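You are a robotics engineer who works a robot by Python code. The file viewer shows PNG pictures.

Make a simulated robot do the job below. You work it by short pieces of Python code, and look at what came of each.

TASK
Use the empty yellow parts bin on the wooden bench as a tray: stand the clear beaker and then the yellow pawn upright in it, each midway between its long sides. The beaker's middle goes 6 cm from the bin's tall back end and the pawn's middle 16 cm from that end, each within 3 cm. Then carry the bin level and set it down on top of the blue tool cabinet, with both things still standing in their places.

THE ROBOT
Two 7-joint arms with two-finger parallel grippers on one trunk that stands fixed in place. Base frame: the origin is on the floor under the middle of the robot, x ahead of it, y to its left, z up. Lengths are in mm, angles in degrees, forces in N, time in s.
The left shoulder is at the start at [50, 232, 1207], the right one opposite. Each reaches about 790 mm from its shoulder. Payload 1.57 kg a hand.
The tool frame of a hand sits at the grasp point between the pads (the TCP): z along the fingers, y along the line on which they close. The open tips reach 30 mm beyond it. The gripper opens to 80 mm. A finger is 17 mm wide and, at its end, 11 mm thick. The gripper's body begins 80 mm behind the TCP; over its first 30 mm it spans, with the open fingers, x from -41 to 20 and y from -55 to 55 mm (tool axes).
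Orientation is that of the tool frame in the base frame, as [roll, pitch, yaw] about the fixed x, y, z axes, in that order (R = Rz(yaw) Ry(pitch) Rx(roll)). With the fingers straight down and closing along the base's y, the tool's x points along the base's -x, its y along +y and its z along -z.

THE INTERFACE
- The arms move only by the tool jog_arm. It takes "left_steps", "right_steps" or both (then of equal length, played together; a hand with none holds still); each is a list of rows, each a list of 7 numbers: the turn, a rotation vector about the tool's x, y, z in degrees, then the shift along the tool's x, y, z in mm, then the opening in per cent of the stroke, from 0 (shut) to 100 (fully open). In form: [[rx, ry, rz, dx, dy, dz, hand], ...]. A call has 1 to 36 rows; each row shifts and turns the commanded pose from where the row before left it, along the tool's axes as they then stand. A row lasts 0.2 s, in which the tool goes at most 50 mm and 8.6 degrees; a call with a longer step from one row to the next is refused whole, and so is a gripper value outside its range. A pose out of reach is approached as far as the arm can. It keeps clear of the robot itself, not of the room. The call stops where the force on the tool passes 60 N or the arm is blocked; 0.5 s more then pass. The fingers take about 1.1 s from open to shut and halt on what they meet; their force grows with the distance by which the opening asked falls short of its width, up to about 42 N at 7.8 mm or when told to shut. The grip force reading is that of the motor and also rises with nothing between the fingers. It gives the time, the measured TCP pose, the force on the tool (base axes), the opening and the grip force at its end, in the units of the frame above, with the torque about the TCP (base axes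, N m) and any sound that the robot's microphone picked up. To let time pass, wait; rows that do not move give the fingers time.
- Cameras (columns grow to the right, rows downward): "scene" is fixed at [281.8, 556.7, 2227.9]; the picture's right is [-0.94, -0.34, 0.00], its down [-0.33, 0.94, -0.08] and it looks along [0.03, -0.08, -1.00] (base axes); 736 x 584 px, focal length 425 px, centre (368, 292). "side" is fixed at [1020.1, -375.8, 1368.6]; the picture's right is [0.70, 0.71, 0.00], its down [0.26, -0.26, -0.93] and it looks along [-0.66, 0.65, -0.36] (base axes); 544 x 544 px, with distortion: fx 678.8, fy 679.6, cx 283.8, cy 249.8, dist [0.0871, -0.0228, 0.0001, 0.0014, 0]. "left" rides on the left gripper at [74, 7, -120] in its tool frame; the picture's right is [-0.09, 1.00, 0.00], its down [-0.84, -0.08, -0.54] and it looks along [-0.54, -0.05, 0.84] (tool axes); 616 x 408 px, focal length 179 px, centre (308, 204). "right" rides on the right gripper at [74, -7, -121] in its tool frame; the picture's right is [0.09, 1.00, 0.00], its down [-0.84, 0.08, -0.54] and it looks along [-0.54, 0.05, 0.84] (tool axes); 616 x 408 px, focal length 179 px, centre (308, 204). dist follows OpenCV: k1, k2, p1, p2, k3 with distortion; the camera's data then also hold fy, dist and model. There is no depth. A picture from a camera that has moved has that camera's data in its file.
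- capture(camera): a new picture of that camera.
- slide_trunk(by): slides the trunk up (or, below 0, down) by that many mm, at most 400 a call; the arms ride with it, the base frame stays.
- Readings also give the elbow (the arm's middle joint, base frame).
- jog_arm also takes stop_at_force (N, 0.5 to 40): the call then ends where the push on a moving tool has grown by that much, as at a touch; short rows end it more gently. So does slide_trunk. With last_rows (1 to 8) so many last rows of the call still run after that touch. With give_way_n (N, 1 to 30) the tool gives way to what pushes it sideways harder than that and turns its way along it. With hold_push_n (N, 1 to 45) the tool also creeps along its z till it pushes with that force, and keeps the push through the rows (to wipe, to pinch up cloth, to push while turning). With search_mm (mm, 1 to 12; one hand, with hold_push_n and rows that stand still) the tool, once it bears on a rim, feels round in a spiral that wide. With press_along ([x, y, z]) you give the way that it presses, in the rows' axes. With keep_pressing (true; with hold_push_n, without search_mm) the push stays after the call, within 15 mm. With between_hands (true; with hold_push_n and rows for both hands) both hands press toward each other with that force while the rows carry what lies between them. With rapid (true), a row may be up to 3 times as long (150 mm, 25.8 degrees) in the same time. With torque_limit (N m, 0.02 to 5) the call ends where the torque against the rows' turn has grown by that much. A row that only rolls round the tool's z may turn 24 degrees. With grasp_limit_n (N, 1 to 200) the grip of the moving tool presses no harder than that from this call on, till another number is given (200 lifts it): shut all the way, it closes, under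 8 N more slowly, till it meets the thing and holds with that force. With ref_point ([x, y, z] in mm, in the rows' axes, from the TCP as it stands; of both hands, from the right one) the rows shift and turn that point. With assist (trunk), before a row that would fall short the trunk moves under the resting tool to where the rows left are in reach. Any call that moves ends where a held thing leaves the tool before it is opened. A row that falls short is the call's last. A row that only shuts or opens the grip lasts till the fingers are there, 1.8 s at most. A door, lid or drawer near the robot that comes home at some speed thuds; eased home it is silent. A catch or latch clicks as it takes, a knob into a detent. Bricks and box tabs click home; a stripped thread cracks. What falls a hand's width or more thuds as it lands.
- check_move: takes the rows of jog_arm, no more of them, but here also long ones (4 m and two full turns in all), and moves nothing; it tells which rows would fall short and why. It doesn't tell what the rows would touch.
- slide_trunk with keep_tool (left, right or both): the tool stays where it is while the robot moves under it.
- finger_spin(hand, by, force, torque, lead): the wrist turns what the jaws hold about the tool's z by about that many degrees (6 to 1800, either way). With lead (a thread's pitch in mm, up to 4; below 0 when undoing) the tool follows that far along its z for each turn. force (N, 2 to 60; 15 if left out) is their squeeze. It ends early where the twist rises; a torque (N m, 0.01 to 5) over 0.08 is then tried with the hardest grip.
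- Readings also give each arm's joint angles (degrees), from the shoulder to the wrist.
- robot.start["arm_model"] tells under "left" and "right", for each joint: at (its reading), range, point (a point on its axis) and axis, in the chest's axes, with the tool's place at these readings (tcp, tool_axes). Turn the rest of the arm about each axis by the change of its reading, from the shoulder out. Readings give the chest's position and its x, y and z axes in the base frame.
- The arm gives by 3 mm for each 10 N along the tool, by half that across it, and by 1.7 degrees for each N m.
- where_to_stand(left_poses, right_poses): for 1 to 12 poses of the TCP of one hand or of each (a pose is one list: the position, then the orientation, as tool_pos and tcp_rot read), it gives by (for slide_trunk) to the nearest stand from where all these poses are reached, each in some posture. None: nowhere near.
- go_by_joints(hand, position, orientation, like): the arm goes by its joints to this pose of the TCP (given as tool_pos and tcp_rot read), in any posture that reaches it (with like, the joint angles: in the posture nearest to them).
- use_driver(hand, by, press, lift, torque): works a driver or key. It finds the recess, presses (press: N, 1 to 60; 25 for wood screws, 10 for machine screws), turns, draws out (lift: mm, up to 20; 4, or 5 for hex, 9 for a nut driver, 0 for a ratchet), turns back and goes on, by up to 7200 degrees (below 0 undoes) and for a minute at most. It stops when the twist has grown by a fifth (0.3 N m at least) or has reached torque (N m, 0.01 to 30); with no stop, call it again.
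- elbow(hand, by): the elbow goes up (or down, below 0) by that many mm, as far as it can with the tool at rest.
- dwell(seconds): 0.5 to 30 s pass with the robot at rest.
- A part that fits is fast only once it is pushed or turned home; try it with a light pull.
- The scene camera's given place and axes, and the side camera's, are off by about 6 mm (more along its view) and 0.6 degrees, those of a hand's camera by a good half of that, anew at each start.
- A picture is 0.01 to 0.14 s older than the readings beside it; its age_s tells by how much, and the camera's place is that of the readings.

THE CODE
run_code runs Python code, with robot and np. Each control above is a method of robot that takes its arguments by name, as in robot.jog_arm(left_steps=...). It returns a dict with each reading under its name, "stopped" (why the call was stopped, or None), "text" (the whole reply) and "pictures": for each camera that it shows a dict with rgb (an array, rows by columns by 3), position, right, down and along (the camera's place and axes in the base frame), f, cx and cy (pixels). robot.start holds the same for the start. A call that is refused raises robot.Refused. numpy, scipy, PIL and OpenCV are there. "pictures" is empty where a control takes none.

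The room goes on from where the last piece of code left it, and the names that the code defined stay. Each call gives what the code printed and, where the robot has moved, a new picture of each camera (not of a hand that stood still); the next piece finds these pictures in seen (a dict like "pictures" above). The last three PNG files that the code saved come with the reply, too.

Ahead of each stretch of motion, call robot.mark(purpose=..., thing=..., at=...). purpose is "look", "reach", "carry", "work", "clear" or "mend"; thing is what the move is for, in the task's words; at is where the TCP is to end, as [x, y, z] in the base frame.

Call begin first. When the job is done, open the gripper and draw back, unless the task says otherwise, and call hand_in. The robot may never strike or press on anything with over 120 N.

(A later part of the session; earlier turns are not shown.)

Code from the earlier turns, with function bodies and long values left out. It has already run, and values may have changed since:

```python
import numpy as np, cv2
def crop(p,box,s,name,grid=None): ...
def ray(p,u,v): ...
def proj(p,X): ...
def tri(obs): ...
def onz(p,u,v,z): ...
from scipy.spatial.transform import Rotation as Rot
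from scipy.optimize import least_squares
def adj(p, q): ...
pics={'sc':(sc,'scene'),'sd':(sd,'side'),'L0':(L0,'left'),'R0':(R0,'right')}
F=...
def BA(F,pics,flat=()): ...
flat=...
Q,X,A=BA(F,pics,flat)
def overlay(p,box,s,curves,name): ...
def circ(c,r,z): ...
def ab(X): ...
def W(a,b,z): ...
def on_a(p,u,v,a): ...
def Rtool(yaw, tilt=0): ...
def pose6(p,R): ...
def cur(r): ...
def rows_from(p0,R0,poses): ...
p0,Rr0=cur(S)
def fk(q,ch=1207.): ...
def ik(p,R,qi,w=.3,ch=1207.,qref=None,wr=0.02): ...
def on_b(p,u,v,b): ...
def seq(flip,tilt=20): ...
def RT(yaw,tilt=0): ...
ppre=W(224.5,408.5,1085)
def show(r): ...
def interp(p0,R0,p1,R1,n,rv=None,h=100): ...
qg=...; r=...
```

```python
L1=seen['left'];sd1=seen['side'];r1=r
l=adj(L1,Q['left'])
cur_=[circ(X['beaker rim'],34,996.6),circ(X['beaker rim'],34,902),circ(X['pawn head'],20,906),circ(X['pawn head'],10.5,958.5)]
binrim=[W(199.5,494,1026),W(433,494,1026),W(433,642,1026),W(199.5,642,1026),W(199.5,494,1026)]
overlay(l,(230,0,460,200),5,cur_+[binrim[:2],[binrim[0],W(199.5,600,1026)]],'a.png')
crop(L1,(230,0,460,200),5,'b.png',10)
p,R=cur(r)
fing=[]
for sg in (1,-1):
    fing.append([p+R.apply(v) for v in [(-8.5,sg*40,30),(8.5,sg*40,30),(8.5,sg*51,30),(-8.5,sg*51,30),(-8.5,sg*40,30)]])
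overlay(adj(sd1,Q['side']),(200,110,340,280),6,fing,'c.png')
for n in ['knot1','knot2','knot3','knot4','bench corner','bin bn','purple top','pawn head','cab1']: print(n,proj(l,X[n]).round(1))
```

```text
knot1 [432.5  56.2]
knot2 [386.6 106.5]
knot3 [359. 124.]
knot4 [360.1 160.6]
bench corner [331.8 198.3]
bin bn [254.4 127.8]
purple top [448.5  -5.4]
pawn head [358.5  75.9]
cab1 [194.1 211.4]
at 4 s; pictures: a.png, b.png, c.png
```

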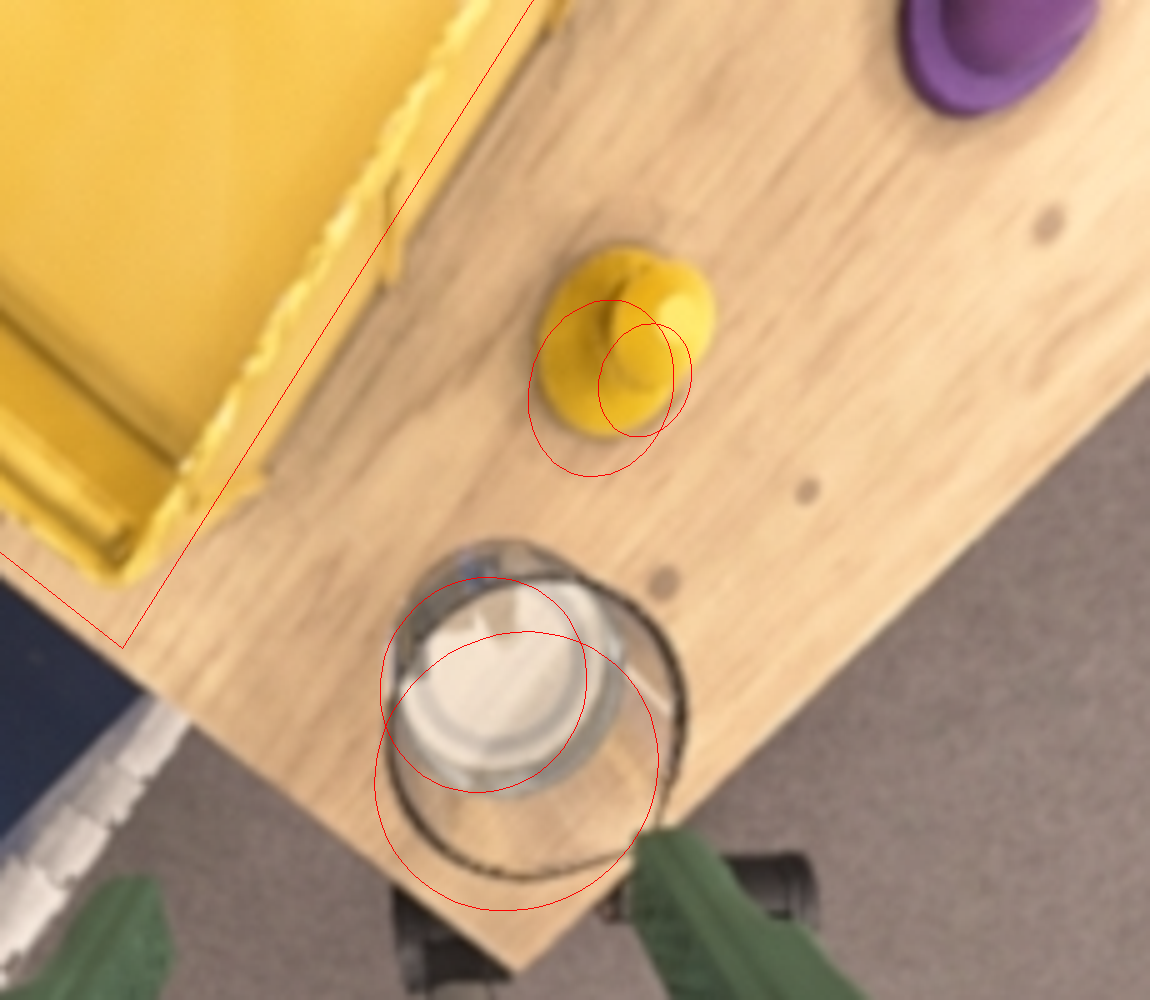

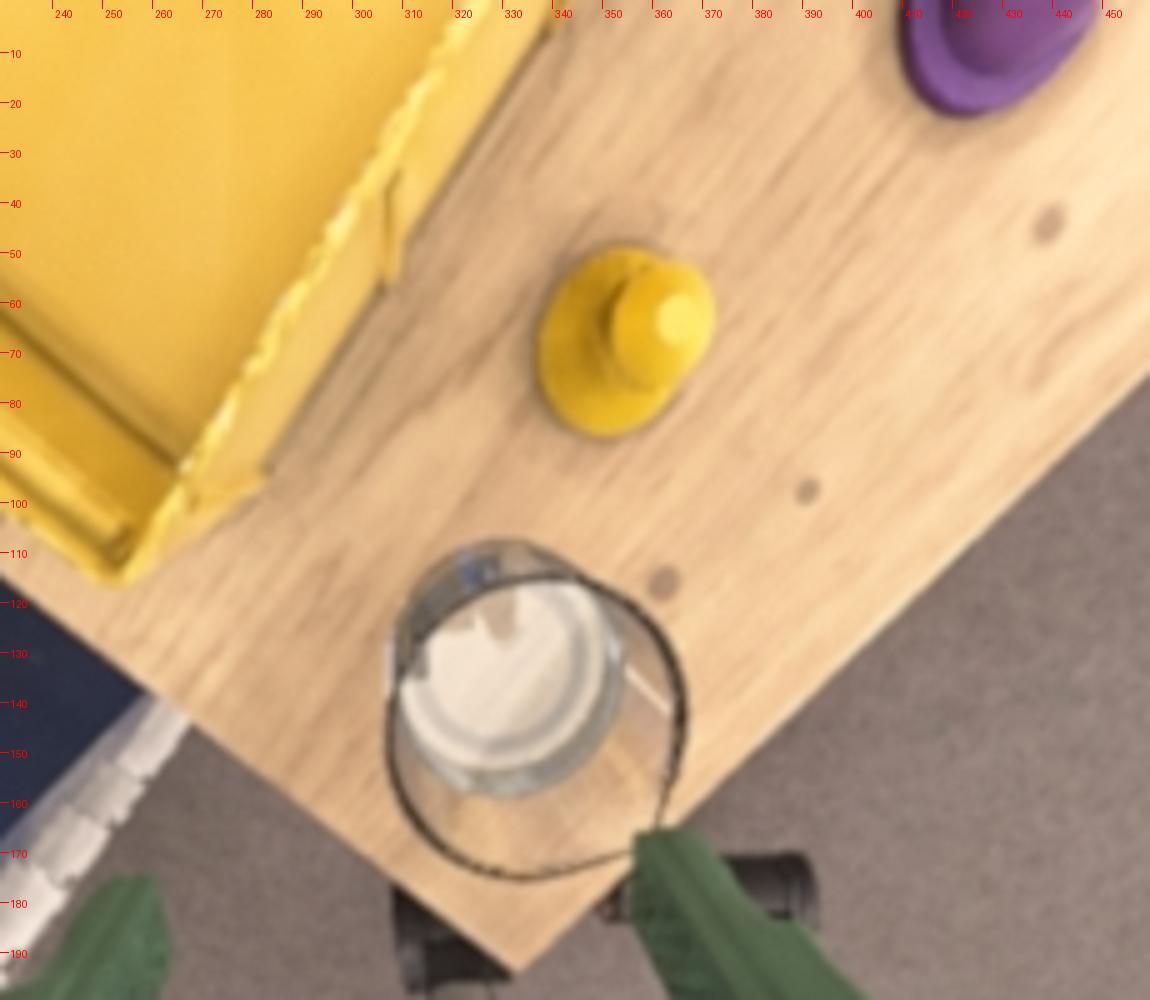

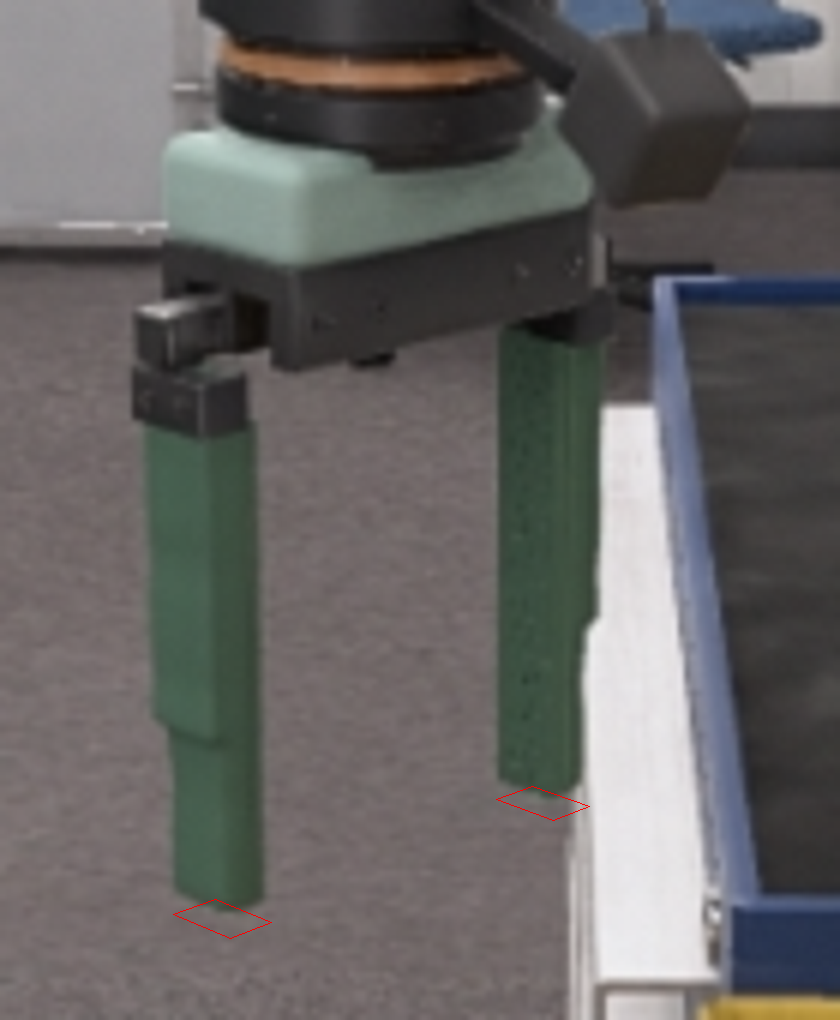

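```python
print({k:v for k,v in L1.items() if k!='rgb'})
cp=robot.capture(camera='left');print(cp['text']);L1b=cp['pictures']['left']
print({k:v for k,v in L1b.items() if k!='rgb'})
print(np.abs(L1b['rgb'].astype(int)-L1['rgb']).mean())
print(p+R.apply([74,7,-120]))
crop(L1b,(230,0,460,200),5,'b.png',10)
crop(L1b,(0,100,280,400),4,'a.png',10)
```

```text
{'position': array([ 519.9,  153.3, 1210.4]), 'right': array([-0.0878, -0.9962, -0.0018]), 'down': array([-0.8361,  0.0727,  0.5438]), 'along': array([-0.5416,  0.0494, -0.8392]), 'f': 179.3, 'cx': 308.0, 'cy': 204.0, 'age_s': 0.024}
taken
{'position': array([ 519.9,  153.3, 1210.4]), 'right': array([-0.0878, -0.9962, -0.0018]), 'down': array([-0.8361,  0.0727,  0.5438]), 'along': array([-0.5416,  0.0494, -0.8392]), 'f': 179.3, 'cx': 308.0, 'cy': 204.0, 'age_s': 0.024}
4.299377705627705
[ 520.44711029  153.06982329 1208.84549733]
at 4 s; pictures: b.png, a.png
```

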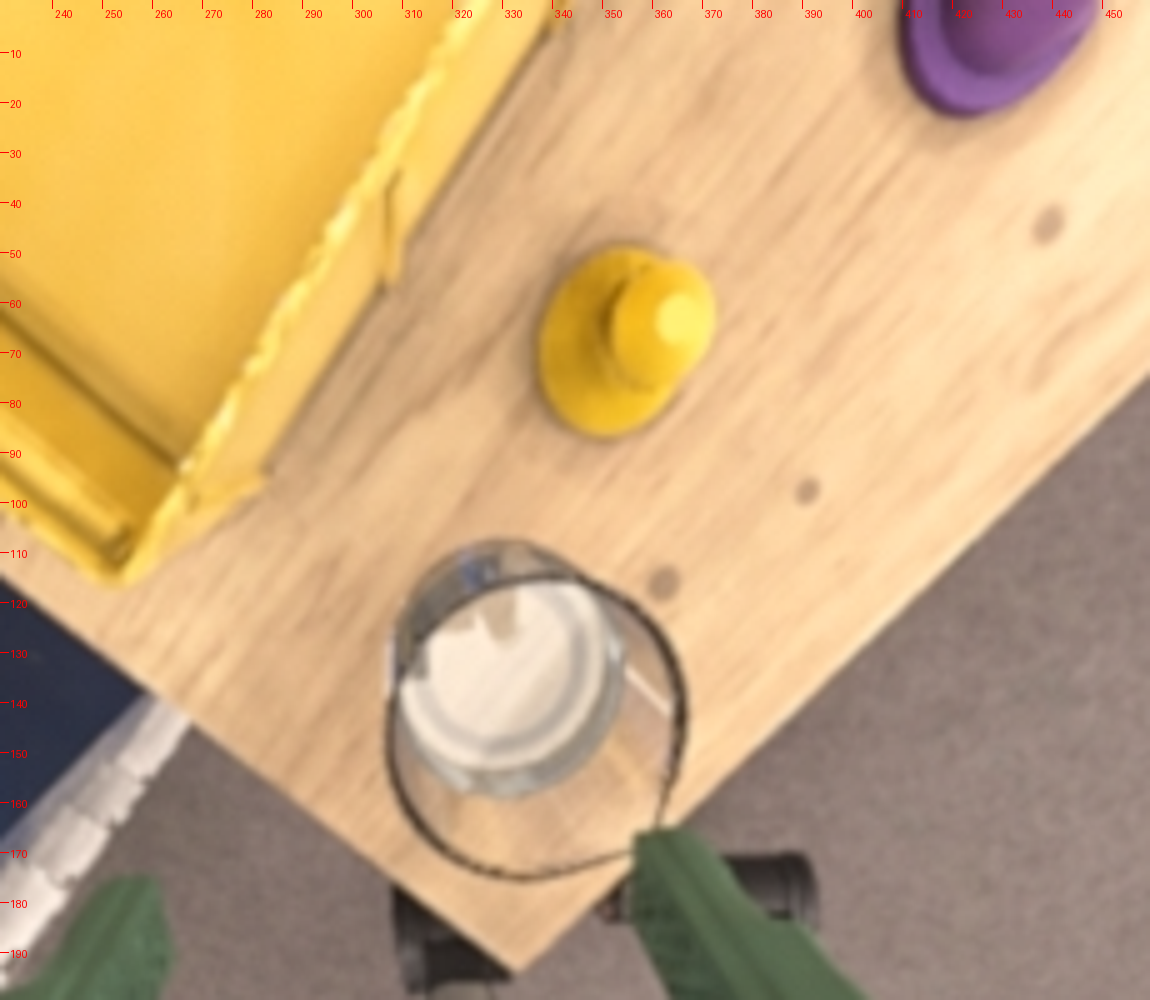

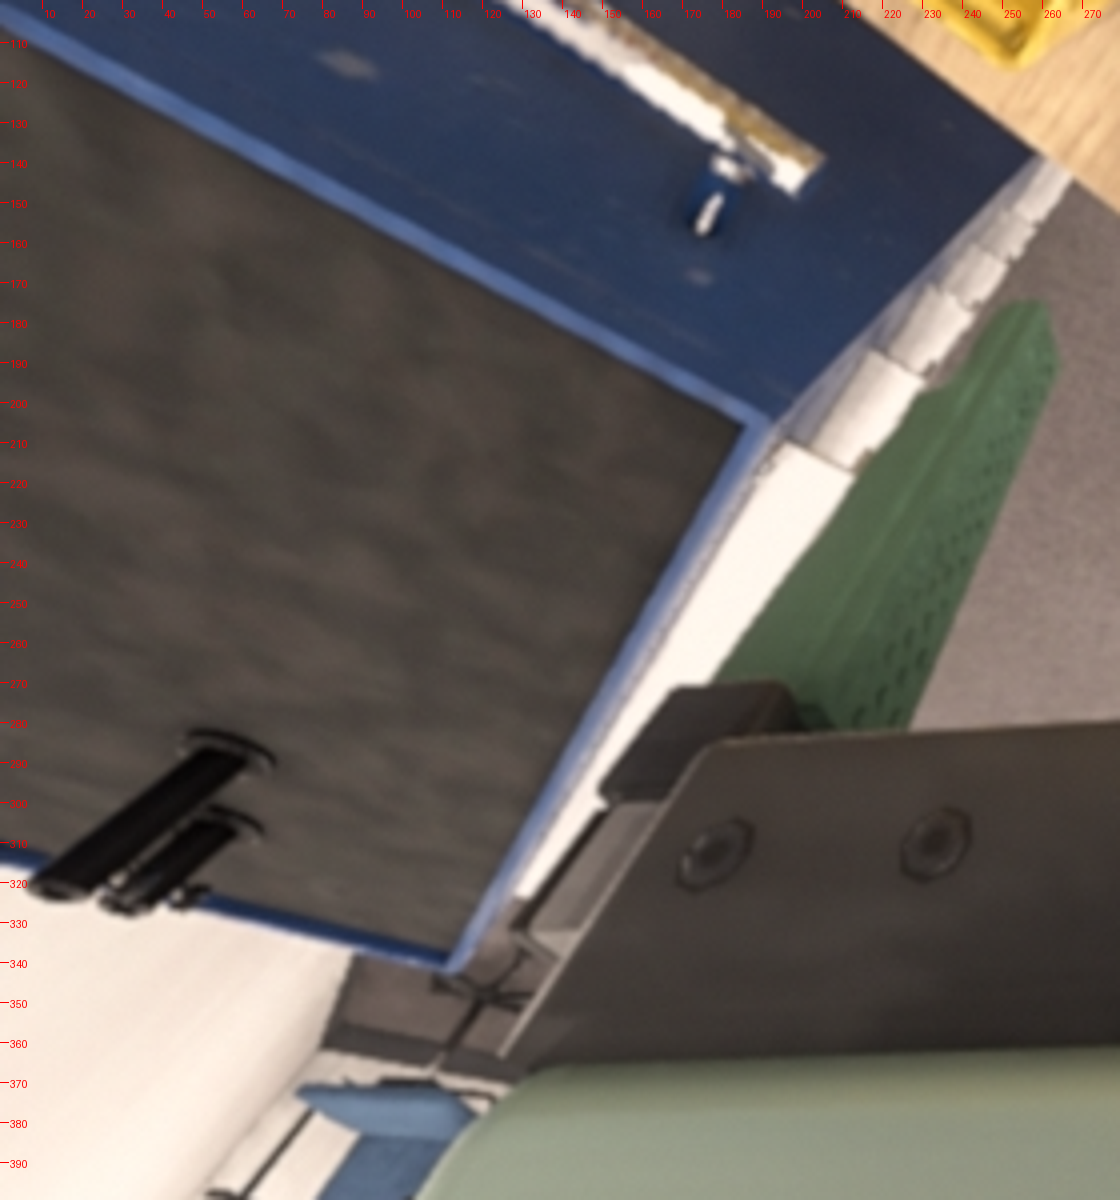

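```python
pics['L1']=(L1b,'left')
add={'bench corner':(333,193.8),'bin bn':(252,116.5),'pawn head':(362.3,64.5),'knot1':(439.3,44.2),'knot2':(391,97.6),'knot3':(362.3,116.2),'cab1':(192,204),'cab2':(112.5,342.5),'beaker rim':(336.5,144.5)}
for n,uv in add.items(): F[n]['L1']=uv
F['pawn top']=dict(sd=(271.3,357.7),L1=(365.3,63.3),sc=(340.8,156))
F['post']=dict(sd=(386,186),L1=(56,288),sc=(377,409))
Q,X,A=BA(F,pics,flat)
for n in X: print(n,ab(X[n]))
fing=[]
for sg in (1,-1):
    fing.append([p+R.apply(v) for v in [(-8.5,sg*40,30),(8.5,sg*40,30),(8.5,sg*51,30),(-8.5,sg*51,30),(-8.5,sg*40,30),(-8.5,sg*40,-70),(8.5,sg*40,-70),(8.5,sg*40,30)]])
fing.append([p+R.apply(v) for v in [(20,-55,-80),(20,55,-80)]])
overlay(adj(sd1,Q['side']),(200,110,340,280),6,fing,'c.png')
overlay(A['L1'],(130,140,490,320),3,fing,'b.png')
cur_=[circ(X['beaker rim'],34,X['beaker rim'][2]),circ(X['beaker rim'],34,X['knot1'][2]),circ(X['pawn head'],20,X['knot1'][2]+4)]
overlay(A['L1'],(230,0,460,200),5,cur_,'a.png')
```

```text
scene [-0.19 -0.07  0.74 -0.11  0.11  0.19]
side [ 2.36  1.53 -0.62  0.09  0.24 -0.02]
left [-0.62  3.47  7.25 -0.16 -0.04 -0.02]
right [-1.64  1.6   0.53 -0.17 -0.15  0.02]
bench corner [334.5 121.6 901.8] {'sc': [-0.2, -0.1], 'sd': [0.4, -0.2], 'R0': [-0.3, -0.3], 'L1': [0.2, 0.2]}
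bin bn [ 495.3  207.2 1026. ] {'sc': [-0.1, 0.5], 'sd': [0.5, -0.4], 'L0': [0.1, -0.7], 'L1': [0.6, -0.1]}
bin bf [ 599.9  311.2 1025.8] {'sc': [0.1, -0.0], 'sd': [0.0, -0.1], 'L0': [-0.0, 0.1]}
bin fn [ 659.7   42.9 1025.7] {'sc': [0.1, -0.2], 'sd': [0.3, -0.3], 'R0': [-1.4, -0.6]}
bin ff [ 763.4  144.4 1026.2] {'sc': [-0.3, 0.4], 'sd': [-0.1, 0.2]}
purple top [587.1   9.6 952.5] {'sc': [0.2, 0.1], 'sd': [-0.1, 0.1], 'R0': [0.3, 0.5]}
pawn head [528.9  94.2 957.8] {'sc': [0.6, 0.5], 'sd': [-0.5, -0.0], 'R0': [0.1, 0.4], 'L0': [0.1, -0.1], 'L1': [-0.1, -0.3]}
beaker rim [453.8 127.5 996.4] {'sc': [-0.5, -0.6], 'sd': [0.2, 0.6], 'L0': [-0.2, 0.8], 'L1': [-0.2, 1.4]}
cab1 [374.3 349.5 972.9] {'sc': [-0.3, -0.6], 'sd': [0.6, 0.5], 'L0': [0.1, -0.2], 'L1': [0.1, 1.6]}
cab2 [-103.7  828.2  972.7] {'sc': [0.2, -0.2], 'sd': [0.1, -0.3], 'L1': [-0.1, -0.1]}
cab3 [ 218.5 1151.8  972.8] {'sc': [-0.4, 0.1], 'sd': [-0.3, 0.1]}
knot1 [544.2 -16.  901.9] {'sc': [-0.0, -0.1], 'sd': [-0.0, -0.0], 'R0': [-0.1, 0.3], 'L1': [-0.1, 0.0]}
knot2 [489.7  36.  902. ] {'sc': [-0.0, -0.2], 'sd': [0.1, 0.1], 'R0': [-0.1, -0.0], 'L1': [-0.1, 0.1]}
knot3 [468.6  75.9 902. ] {'sc': [0.2, -0.4], 'sd': [0.0, 0.1], 'R0': [0.0, 0.1], 'L1': [-0.2, 0.0]}
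knot4 [407.9  70.4 902.1] {'sc': [-0.1, 0.2], 'sd': [-0.2, 0.2], 'R0': [0.3, 0.1]}
knot5 [604.9 319.4 901.9] {'sc': [0.1, 0.1], 'L0': [-0.1, 0.2]}
pawn top [529.   94.1 969.5] {'sd': [-0.5, -0.1], 'L1': [-0.2, -0.4], 'sc': [0.5, 0.3]}
post [176.2 772.2 965.2] {'sd': [-0.2, -0.2], 'L1': [-0.1, -0.3], 'sc': [-0.0, 0.1]}
bench corner [150.6 322.5 901.8]
bin bn [ 203.7  496.8 1026. ]
bin bf [ 204.1  644.2 1025.8]
bin fn [ 436.2  496.8 1025.7]
bin ff [ 437.7  641.9 1026.2]
purple top [408.4 422.  952.5]
pawn head [307.4 440.6 957.8]
beaker rim [230.7 411.1 996.4]
cab1 [ 17.6 511.8 972.9]
cab2 [-658.9  512.3  972.7]
cab3 [-659.9  968.9  972.8]
knot1 [396.1 373.5 901.9]
knot2 [320.8 371.7 902. ]
knot3 [277.7 385.  902. ]
knot4 [238.7 338.2 902.1]
knot5 [201.9 653.6 901.9]
pawn top [307.5 440.6 969.5]
post [-421.4  670.6  965.2]
at 4 s; pictures: c.png, b.png, a.png
```

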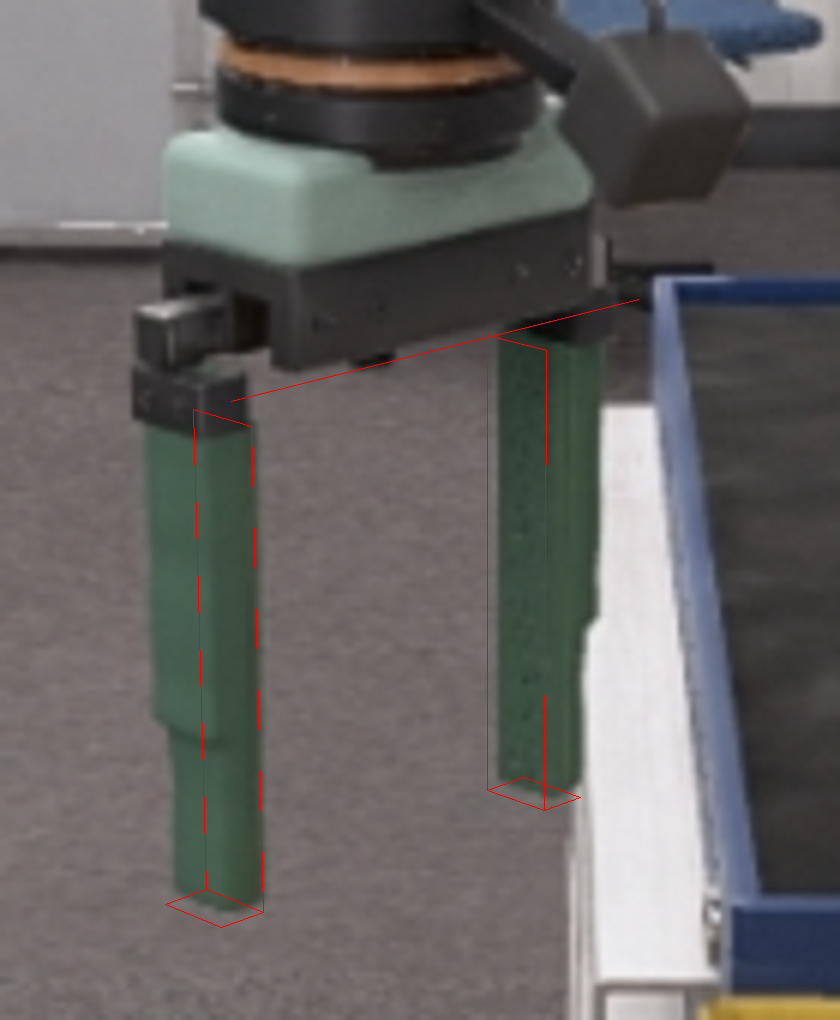

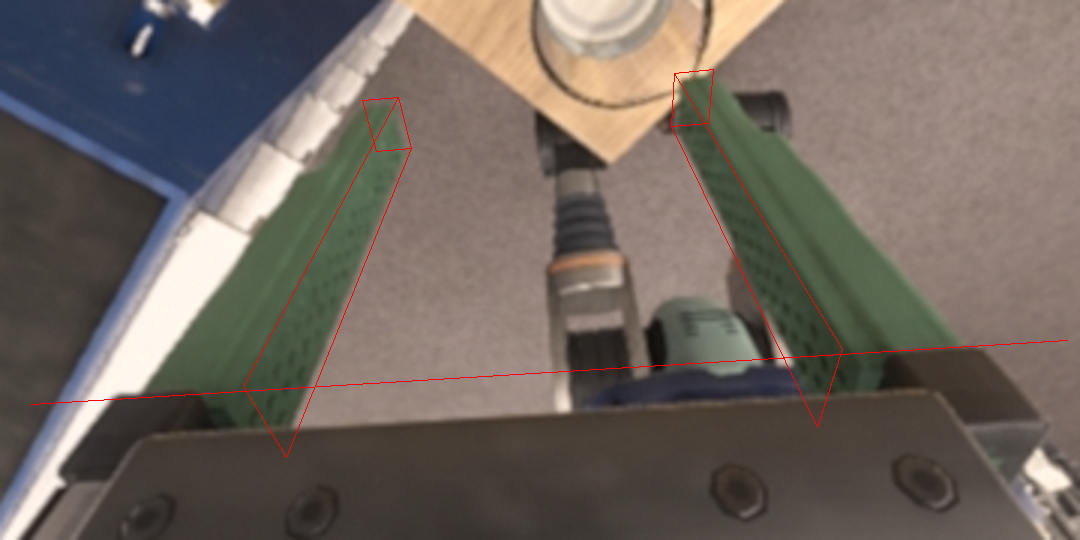

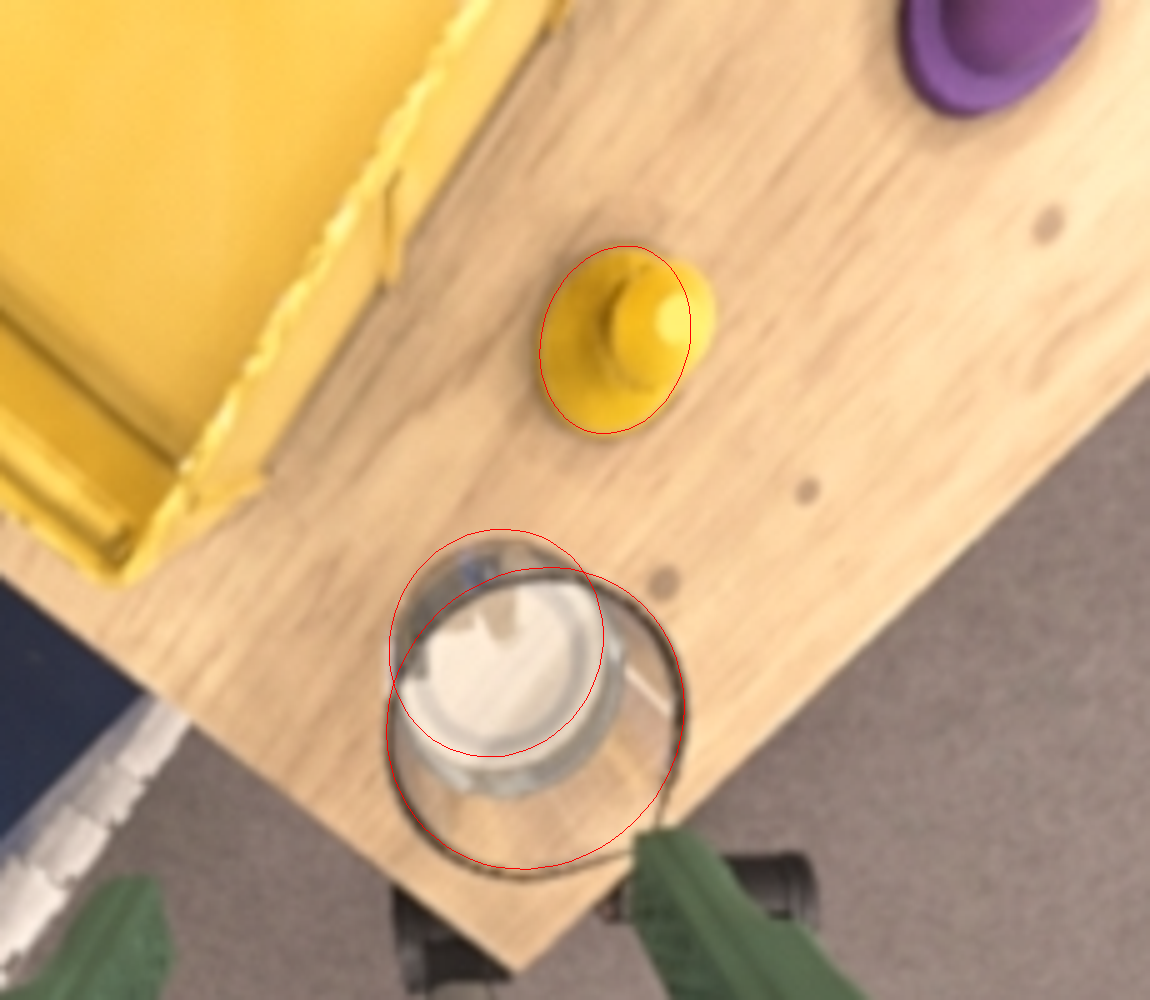

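```python
def path(p0,R0,h0,wps,v=180.,acc=300.,rad=40.,wv=4.0):
    """wps: (pos,R,opening[,corner radius]). Rounded polyline, smooth speed; returns a pose per 0.2 s row"""
    N=[np.r_[p0,0,0,0,h0]]+[np.r_[w[0],(R0.inv()*w[1]).as_rotvec(degrees=True),w[2]] for w in wps]
    N=np.array(N,float);wt=np.r_[1,1,1,[v/(wv*5*1.8)]*3,0]
    ln=lambda d:np.linalg.norm(d*wt,axis=-1)
    pts=[N[0]]
    for i in range(1,len(N)-1):
        rr=wps[i-1][3] if len(wps[i-1])>3 else rad
        l0,l1=ln(N[i]-N[i-1]),ln(N[i+1]-N[i])
        A_=N[i]+(N[i-1]-N[i])*min(rr/l0,.5 if i>1 else 1);B_=N[i]+(N[i+1]-N[i])*min(rr/l1,.5 if i<len(N)-2 else 1)
        for t in np.linspace(0,1,15): pts.append((1-t)**2*A_+2*t*(1-t)*N[i]+t*t*B_)
    pts.append(N[-1]);pts=np.array(pts)
    s=np.r_[0,np.cumsum(ln(np.diff(pts,axis=0))+1e-9)];Ltot=s[-1]
    vv=min(v,(Ltot*acc/1.57)**.5);ta=1.57*vv/acc;T=Ltot/vv+ta
    n=max(2,int(np.ceil(T/.2)));tt=np.linspace(0,T,2001)
    sp=np.minimum(1,np.minimum(tt,T-tt)/ta);sp=(1-np.cos(np.pi*sp))/2
    S_=np.cumsum(sp);S_=S_/S_[-1]*Ltot
    out=[]
    for si in np.interp(np.linspace(0,T,n+1)[1:],tt,S_):
        x=np.array([np.interp(si,s,pts[:,k]) for k in range(7)])
        out.append((x[:3],R0*Rot.from_rotvec(x[3:6],degrees=True),float(np.clip(x[6],0,100))))
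    return out
def plan(r,wps,h0=None,**k):
    p,R=cur(r);h0=r['left_opening']/.8 if h0 is None else h0
    ps=path(p,R,min(h0,100),wps,**k);return rows_from(p,R,ps),ps
print('conv',robot.check_move(left_steps=[[0,0,-90,250,0,0,100]])['text'])
BK=np.array([452.2,127.8,0]);PW=np.array([528.9,94.2,0])
BA0,BB=203.3,570.3
rows,ps=plan(r,[(BK+[0,0,1062],RT(0),100,22),(BK+[0,0,970],RT(0),100)],v=110,acc=250)
for x in ps: print(x[0].round(1))
print(len(rows),robot.check_move(left_steps=rows)['text'])
p,R=cur(r)
L=[(BK+[0,0,1060],RT(0),100),(BK+[0,0,970],RT(0),100),(BK+[0,0,1125],RT(0),100),(W(BA0+60,BB,1125),RT(-45),100),(W(BA0+60,BB,975),RT(-45),100),(W(BA0+60,BB,1085),RT(-45),100),
(PW+[0,0,1085],RT(-20,20),60),(PW+[0,0,965],RT(-20,20),60),(PW+[0,0,1115],RT(-20,20),60),(W(BA0+160,BB,1115),RT(-45,20),60),(W(BA0+160,BB,969),RT(-45,20),60),(W(BA0+160,BB,1080),RT(-45,20),60),
(W(293,498,1080),RT(-45),40),(W(293,498,985),RT(-45),40),(W(293,498,1090),RT(-45),40),(W(-175,580,1090),RT(-45),40),(W(-175,580,1048),RT(-45),40),(W(-175,580,1170),RT(-45),40)]
print(robot.check_move(left_steps=rows_from(p,R,L))['text'])
```

```text
conv left hand would fall short: row 1 (row 1: the arm is stretched; short by 79.0 mm and 28.0 degrees; no clear posture reaches the last pose from here; with assist the robot looks for a place from which the rows are in reach)
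[ 446.4  159.2 1088.2]
[ 447.4  153.4 1083.4]
[ 449.7  141.4 1073.2]
[ 451.7  130.5 1056.3]
[ 452.2  127.8 1035.8]
[ 452.2  127.8 1015. ]
[452.2 127.8 994.6]
[452.2 127.8 978.8]
[452.2 127.8 971.2]
[452.2 127.8 970. ]
10 every row is in reach
every row is in reach
at 4 s; pictures: scene, side
```

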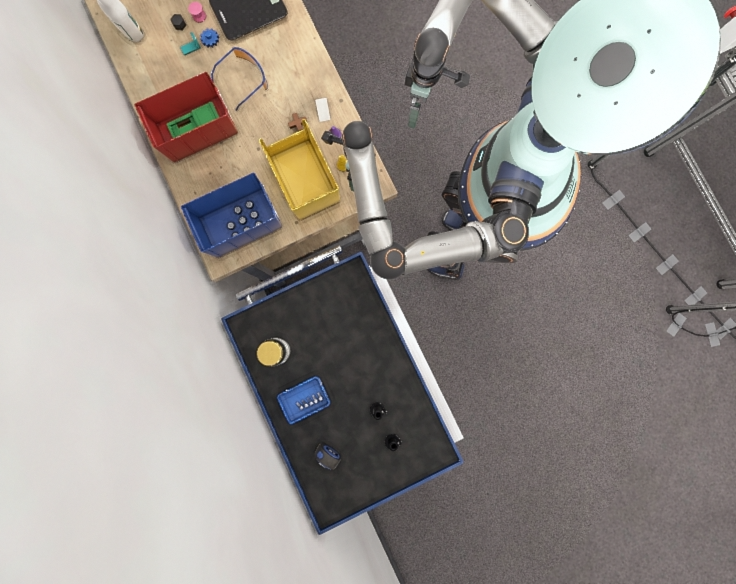

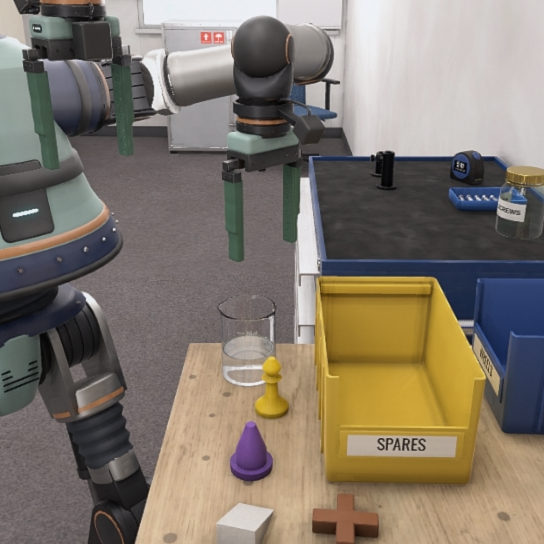

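```python
robot.mark(purpose='reach',thing='clear beaker',at=[452.2,127.8,970])
r=robot.jog_arm(left_steps=rows);show(r)
crop(robot.capture(camera='side')['pictures']['side'],(190,220,340,430),5,'a.png',10)
crop(robot.capture(camera='left')['pictures']['left'],(170,110,450,320),4,'b.png',10)
```

```text
stopped None t 6.4 pos [453.6, 126.5, 972.1] [231.3 410.2 972.1] rot [179.6, 0.0, -0.3] F [0.1, 0.3, 0.2] M [-0.01, -0.04, 0.01] open 79.8 grip 0.1 q [92.3, 32.3, -98.1, 95.8, -88.6, 82.6, 62.9] chest [0.1, -0.9, 1209.1]
at 6 s; pictures: scene, left, side, a.png, b.png
```

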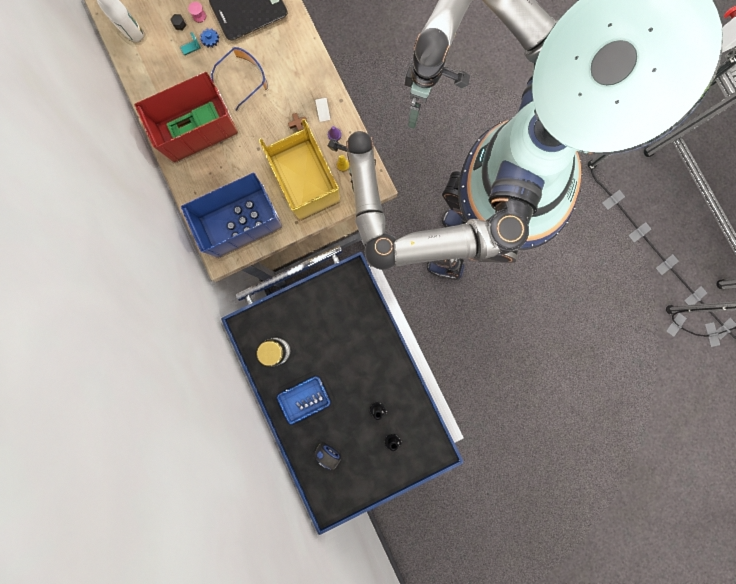

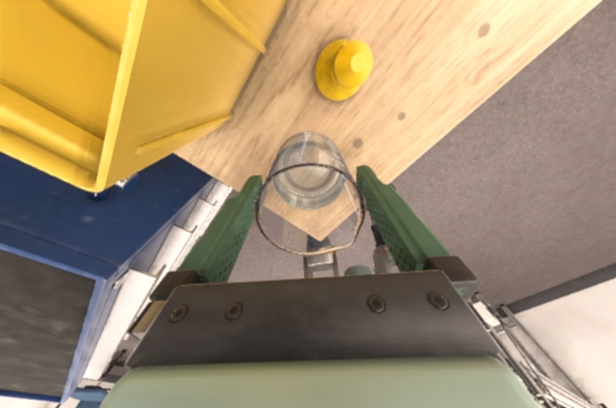

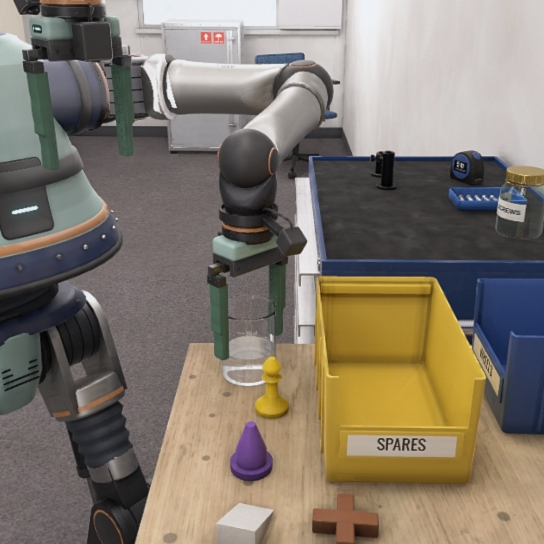

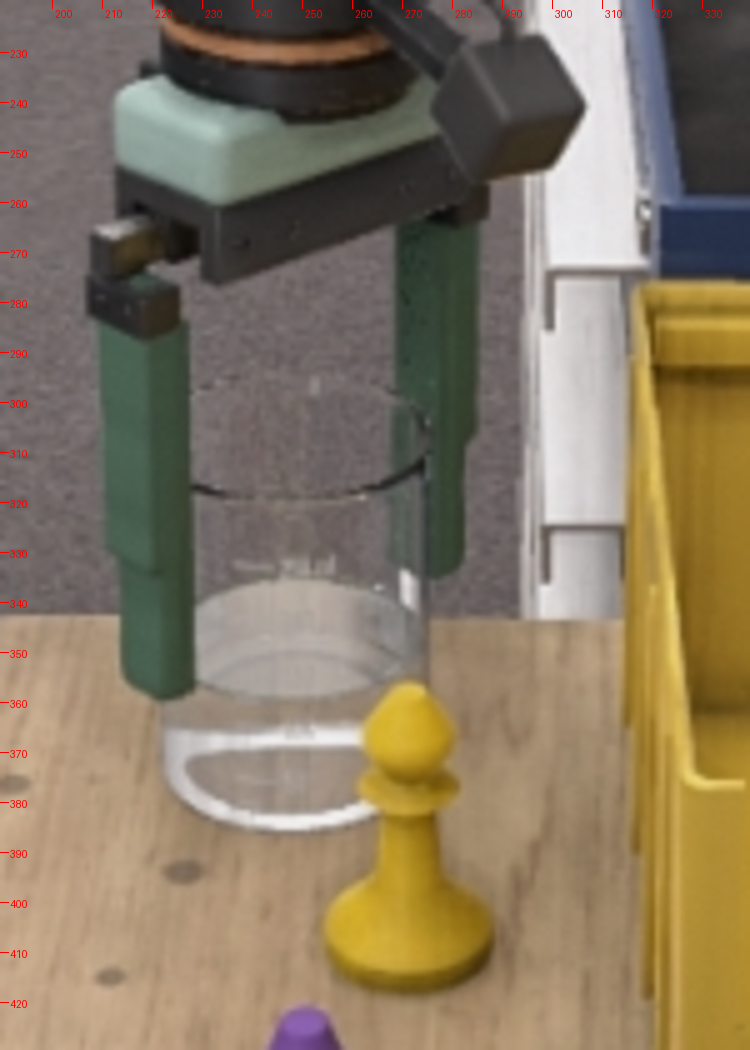

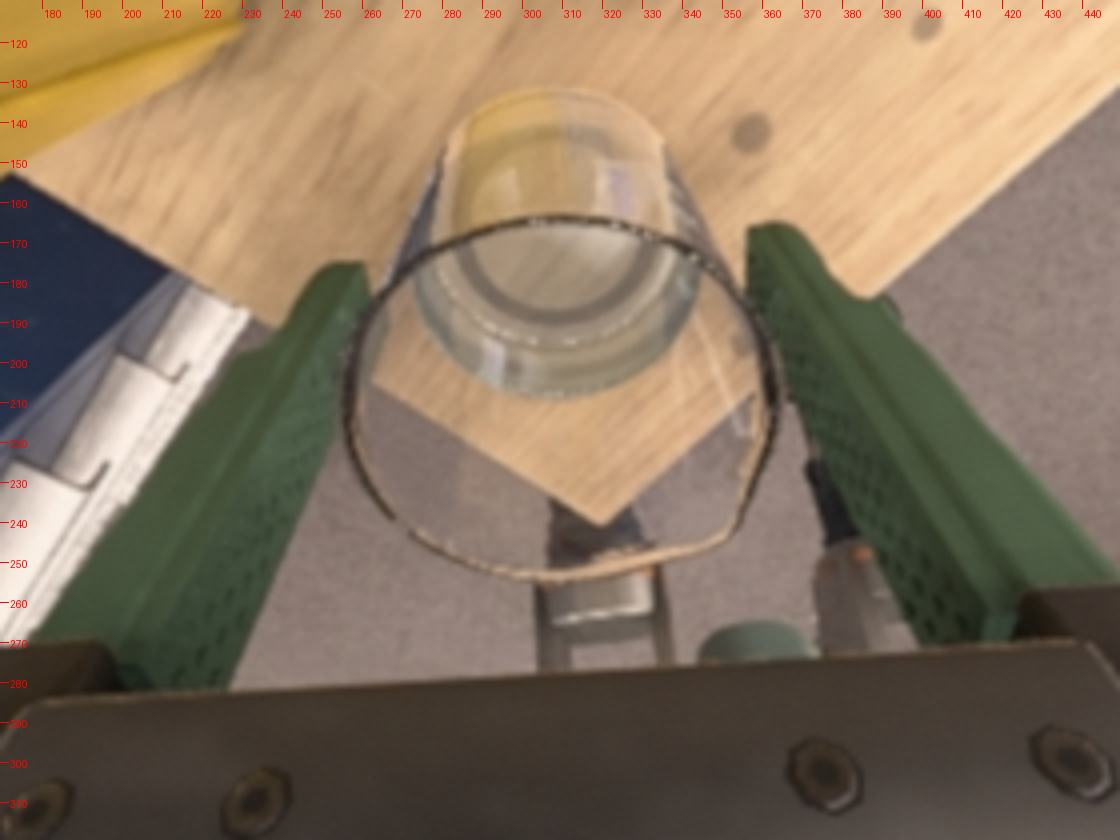

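```python
def apply_rows(p,R,rows):
    for w in rows:
        p=p+R.apply(w[3:6]);R=R*Rot.from_rotvec(w[:3],degrees=True)
    return p,R
CMD=apply_rows(ppre+[0,30,5],RT(0),rows);print(CMD[0],CMD[1].as_euler('xyz',degrees=True))
L2=seen['left'];pics['L2']=(L2,'left')
add={'bench corner':(319.5,240.3),'knot3':(357.3,142.5),'knot2':(401.5,115.5),'knot1':(484,30),'pawn top':(357.5,62.5)}
for n,uv in add.items(): F[n]['L2']=uv
F.pop('beaker rim')
Q,X,A=BA(F,pics,flat)
def fitcirc(p,uvs,z):
    P=np.array([onz(p,u,v,z)[:2] for u,v in uvs])
    o=least_squares(lambda x:np.linalg.norm(P-x[:2],axis=1)-x[2],[*P.mean(0),30]);return o.x.round(1),o.fun.round(1)
for z in (994,996,998):
    print(z,fitcirc(A['L2'],[(310,163.8),(285,167),(268,179),(256.7,205),(266,237),(290,251),(310,254),(340,169.5),(356,184),(362.5,205)],z))
    print(z,fitcirc(A['L1'],[(338,114.7),(317,124),(307.4,146),(314,166),(333,175),(355,121),(365.3,141)],z))
```

```text
[453.63707381 127.36152032 971.12393898] [ 1.79800526e+02 -1.01045212e-01 -2.99649573e-01]
scene [-0.17 -0.09 -0.79 -0.13  0.07  0.24]
side [ 2.08  1.43 -1.36  0.11  0.29 -0.03]
left [-0.4   1.02  6.64 -0.48 -0.04  0.  ]
right [-1.49  1.99  0.75 -0.19 -0.15  0.06]
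bench corner [335.4 122.1 901.9] {'sc': [-0.4, -0.2], 'sd': [0.7, 0.0], 'R0': [-0.2, -0.1], 'L1': [-0.2, 0.1], 'L2': [0.6, 0.5]}
bin bn [ 496.7  206.7 1026.6] {'sc': [-0.3, 0.1], 'sd': [0.6, -0.1], 'L0': [-0.1, -0.3], 'L1': [0.3, 0.1]}
bin bf [ 600.5  311.5 1026.3] {'sc': [0.0, -0.0], 'sd': [0.0, -0.1], 'L0': [-0.0, 0.1]}
bin fn [ 660.1   42.9 1026.2] {'sc': [0.1, -0.3], 'sd': [0.3, -0.4], 'R0': [-1.4, -0.6]}
bin ff [ 764.   144.4 1026.7] {'sc': [-0.3, 0.4], 'sd': [-0.1, 0.2]}
purple top [587.5   9.8 952.7] {'sc': [0.2, 0.1], 'sd': [-0.1, 0.1], 'R0': [0.3, 0.5]}
pawn head [529.7  94.2 958.4] {'sc': [0.5, 0.4], 'sd': [-0.4, 0.0], 'R0': [0.1, 0.5], 'L0': [0.2, -0.1], 'L1': [-0.1, -0.2]}
cab1 [374.5 349.6 973.5] {'sc': [-0.2, -0.7], 'sd': [0.3, 0.4], 'L0': [0.0, 0.0], 'L1': [-0.1, 2.3]}
cab2 [-103.2  829.8  973.6] {'sc': [0.2, -0.1], 'sd': [0.2, -0.5], 'L1': [0.1, -0.7]}
cab3 [ 219.4 1153.2  973.6] {'sc': [-0.4, 0.1], 'sd': [-0.3, 0.1]}
knot1 [544.1 -15.7 902. ] {'sc': [0.0, 0.0], 'sd': [-0.2, -0.1], 'R0': [-0.1, 0.1], 'L1': [-0.2, 0.6], 'L2': [0.0, -0.4]}
knot2 [490.2  36.1 902.4] {'sc': [-0.0, -0.3], 'sd': [0.0, 0.1], 'R0': [-0.2, -0.0], 'L1': [-0.2, 0.3], 'L2': [-0.0, -0.1]}
knot3 [469.2  76.1 902.3] {'sc': [0.2, -0.5], 'sd': [0.1, 0.2], 'R0': [-0.0, 0.1], 'L1': [-0.4, 0.2], 'L2': [0.1, 0.0]}
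knot4 [408.3  70.7 902.4] {'sc': [-0.1, 0.1], 'sd': [-0.2, 0.2], 'R0': [0.3, 0.0]}
knot5 [605.8 319.7 902.2] {'sc': [0.0, 0.1], 'L0': [-0.1, 0.1]}
pawn top [529.4  94.9 969.6] {'sd': [-0.2, -0.1], 'L1': [-1.1, 0.3], 'sc': [0.4, 0.5], 'L2': [0.3, -0.3]}
post [176.8 773.3 965.8] {'sd': [-0.2, -0.2], 'L1': [-0.1, -0.4], 'sc': [0.0, 0.1]}
994 (array([450.8, 127.9,  35.7]), array([-0. ,  0.8,  0.1, -1.4,  0.1,  0.2,  0.6,  0.8,  0.1, -1.3]))
994 (array([452.4, 127.3,  34.1]), array([ 0.6,  0.2, -0.6, -0.2,  0.5, -0.3, -0.4]))
996 (array([452.3, 127.8,  34.9]), array([ 0. ,  0.8,  0.1, -1.4,  0.1,  0.2,  0.6,  0.7,  0. , -1.2]))
996 (array([453. , 127.5,  33.8]), array([ 0.6,  0.3, -0.6, -0.2,  0.5, -0.3, -0.3]))
998 (array([453.9, 127.7,  34.2]), array([ 0. ,  0.8,  0.1, -1.4,  0.1,  0.2,  0.6,  0.7,  0. , -1.2]))
998 (array([453.6, 127.8,  33.5]), array([ 0.6,  0.3, -0.6, -0.2,  0.6, -0.3, -0.4]))
at 6 s; pictures: none, as the robot has not moved
```

```python
HC=100.
def go(wps,check=True,jog={},extra=[],**k):
    global CMD,HC,r
    ps=path(CMD[0],CMD[1],HC,wps,**k);rows=rows_from(*CMD,ps)+extra
    assert len(rows)<=36,len(rows)
    if check:
        t=robot.check_move(left_steps=rows)['text']
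        if 'every row' not in t: print('NOT RUN',t);return None
    r=robot.jog_arm(left_steps=rows,**jog)
    CMD=apply_rows(*CMD,rows) if r['stopped'] is None else cur(r)
    HC=rows[-1][6];print(len(rows),'rows; cmd',CMD[0].round(1));show(r);return r
def grip(h,**k):
    global HC,r
    r=robot.jog_arm(left_steps=[[0,0,0,0,0,0,h]],**k);HC=h;show(r);return r
robot.mark(purpose='reach',thing='clear beaker',at=[453.6,127.4,971])
grip(0,grasp_limit_n=20);print(r['text'])
```

```text
stopped None t 7.6 pos [453.7, 126.3, 972.1] [231.5 410.1 972.1] rot [179.6, 0.0, -0.3] F [-0.3, 0.8, 0.2] M [0.03, -0.01, 0.01] open 68.3 grip 21.1 q [92.3, 32.2, -98.1, 95.7, -88.6, 82.6, 63.0] chest [0.1, -0.9, 1209.1]
time_s: 7.6
left_tool_pos: [453.7, 126.3, 972.1]
left_tcp_rot: [179.6, 0.0, -0.3]
left_contact_force: [-0.3, 0.8, 0.2]
left_mean force: [-0.09, -0.02, 0.01]
left_moment: [0.03, -0.01, 0.01]
left_opening: 68.3
left_finger_force: 21.1
left_joint angles: [92.3, 32.2, -98.1, 95.7, -88.6, 82.6, 63.0]
left_elbow: [311.3, 371.4, 1215.1]
right_tool_pos: [346.2, -6.8, 1212.9]
right_tcp_rot: [179.9, -0.1, -179.9]
right_contact_force: [-0.2, 0.2, 0.3]
right_mean force: [-0.07, -0.05, -0.27]
right_moment: [-0.02, -0.01, 0.02]
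right_opening: 80.0
right_finger_force: 0.1
right_joint angles: [115.9, 12.9, -78.1, 92.6, -63.1, 105.0, -93.9]
right_elbow: [307.8, -280.2, 1340.9]
left joints allow a turn about the tool's z of: [230.0, -110.0]
trunk travel left (down, up): [-375.0, 68.0]
chest position: [0.1, -0.9, 1209.1]
chest axes: [[1.0, 0.0, 0.0], [0.0, 1.0, 0.0], [0.0, 0.0, 1.0]]
at 8 s; pictures: scene, left, side
```

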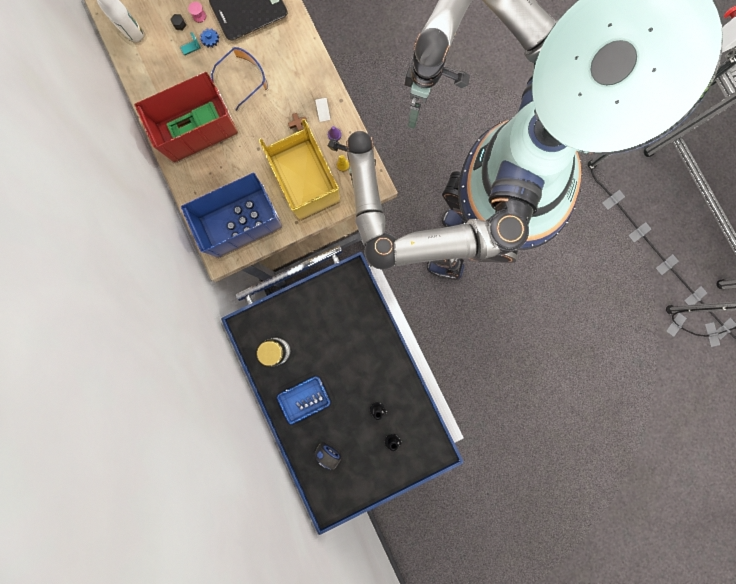

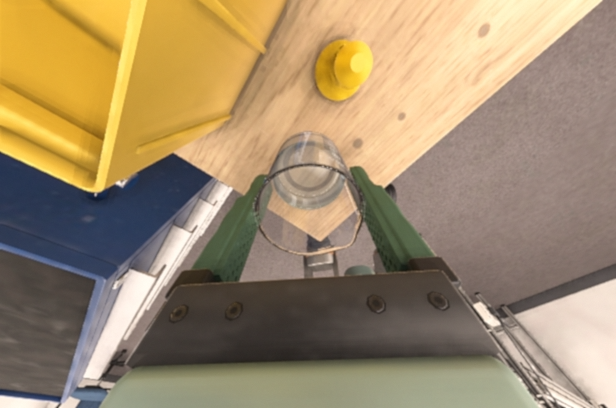

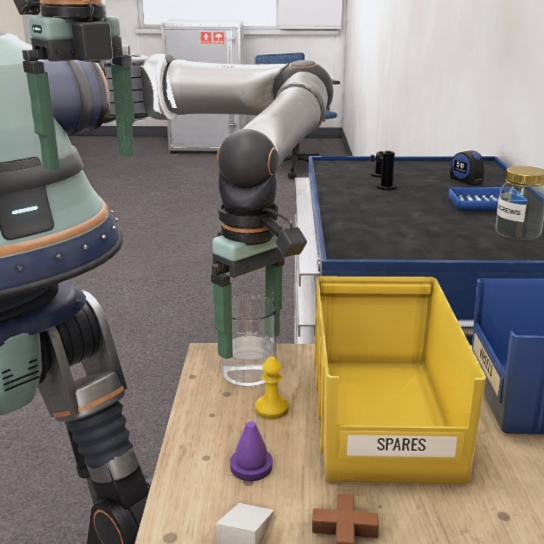

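```python
BA0,BB=204.5,570.5
tb=W(BA0+60,BB,0)
robot.mark(purpose='carry',thing='clear beaker',at=[float(tb[0]),float(tb[1]),975])
Rg=CMD[1];Rb=Rot.from_euler('z',-45,degrees=True)*Rg
go([(np.r_[CMD[0][:2],1128],Rg,0,60),(tb+[0,0,1128],Rb,0,60),(tb+[0,0,986],Rb,0)],v=130,acc=220,extra=[[0]*7]*2)
print(r['text'])
```

```text
26 rows; cmd [ 488.1  148.9 1128.9]
stopped stopped in row 12 (left hand): the held thing left the tool; the commanded pose is now the measured one t 10.3 pos [488.1, 148.9, 1128.9] [ 239.9  450.4 1128.9] rot [179.5, -0.2, -11.8] F [0.3, 0.1, -0.5] M [0.0, 0.01, -0.01] open 43.8 grip 0.1 q [105.2, 30.1, -88.2, 81.8, -77.9, 100.6, 41.3] chest [-0.2, -1.1, 1209.1]
time_s: 10.3
left_tool_pos: [488.1, 148.9, 1128.9]
left_tcp_rot: [179.5, -0.2, -11.8]
left_contact_force: [0.3, 0.1, -0.5]
left_moment: [0.0, 0.01, -0.01]
left_opening: 43.8
left_finger_force: 0.1
left_joint angles: [105.2, 30.1, -88.2, 81.8, -77.9, 100.6, 41.3]
left_elbow: [306.4, 363.2, 1278.3]
right_tool_pos: [345.9, -7.0, 1213.1]
right_tcp_rot: [179.9, -0.1, -179.9]
right_contact_force: [-0.3, 0.3, 0.3]
right_moment: [0.01, 0.01, 0.0]
right_opening: 80.0
right_finger_force: 0.1
right_joint angles: [115.9, 12.9, -78.1, 92.6, -63.1, 105.0, -93.9]
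right_elbow: [307.8, -280.2, 1340.9]
left joints allow a turn about the tool's z of: [210.0, -130.0]
trunk travel left (down, up): [-377.0, 65.0]
chest position: [-0.2, -1.1, 1209.1]
chest axes: [[1.0, 0.0, 0.0004], [0.0, 1.0, 0.0002], [-0.0004, -0.0002, 1.0]]
stopped in row 12 (left hand): the held thing left the tool; the commanded pose is now the measured one
at 10 s; pictures: scene, left, side
```

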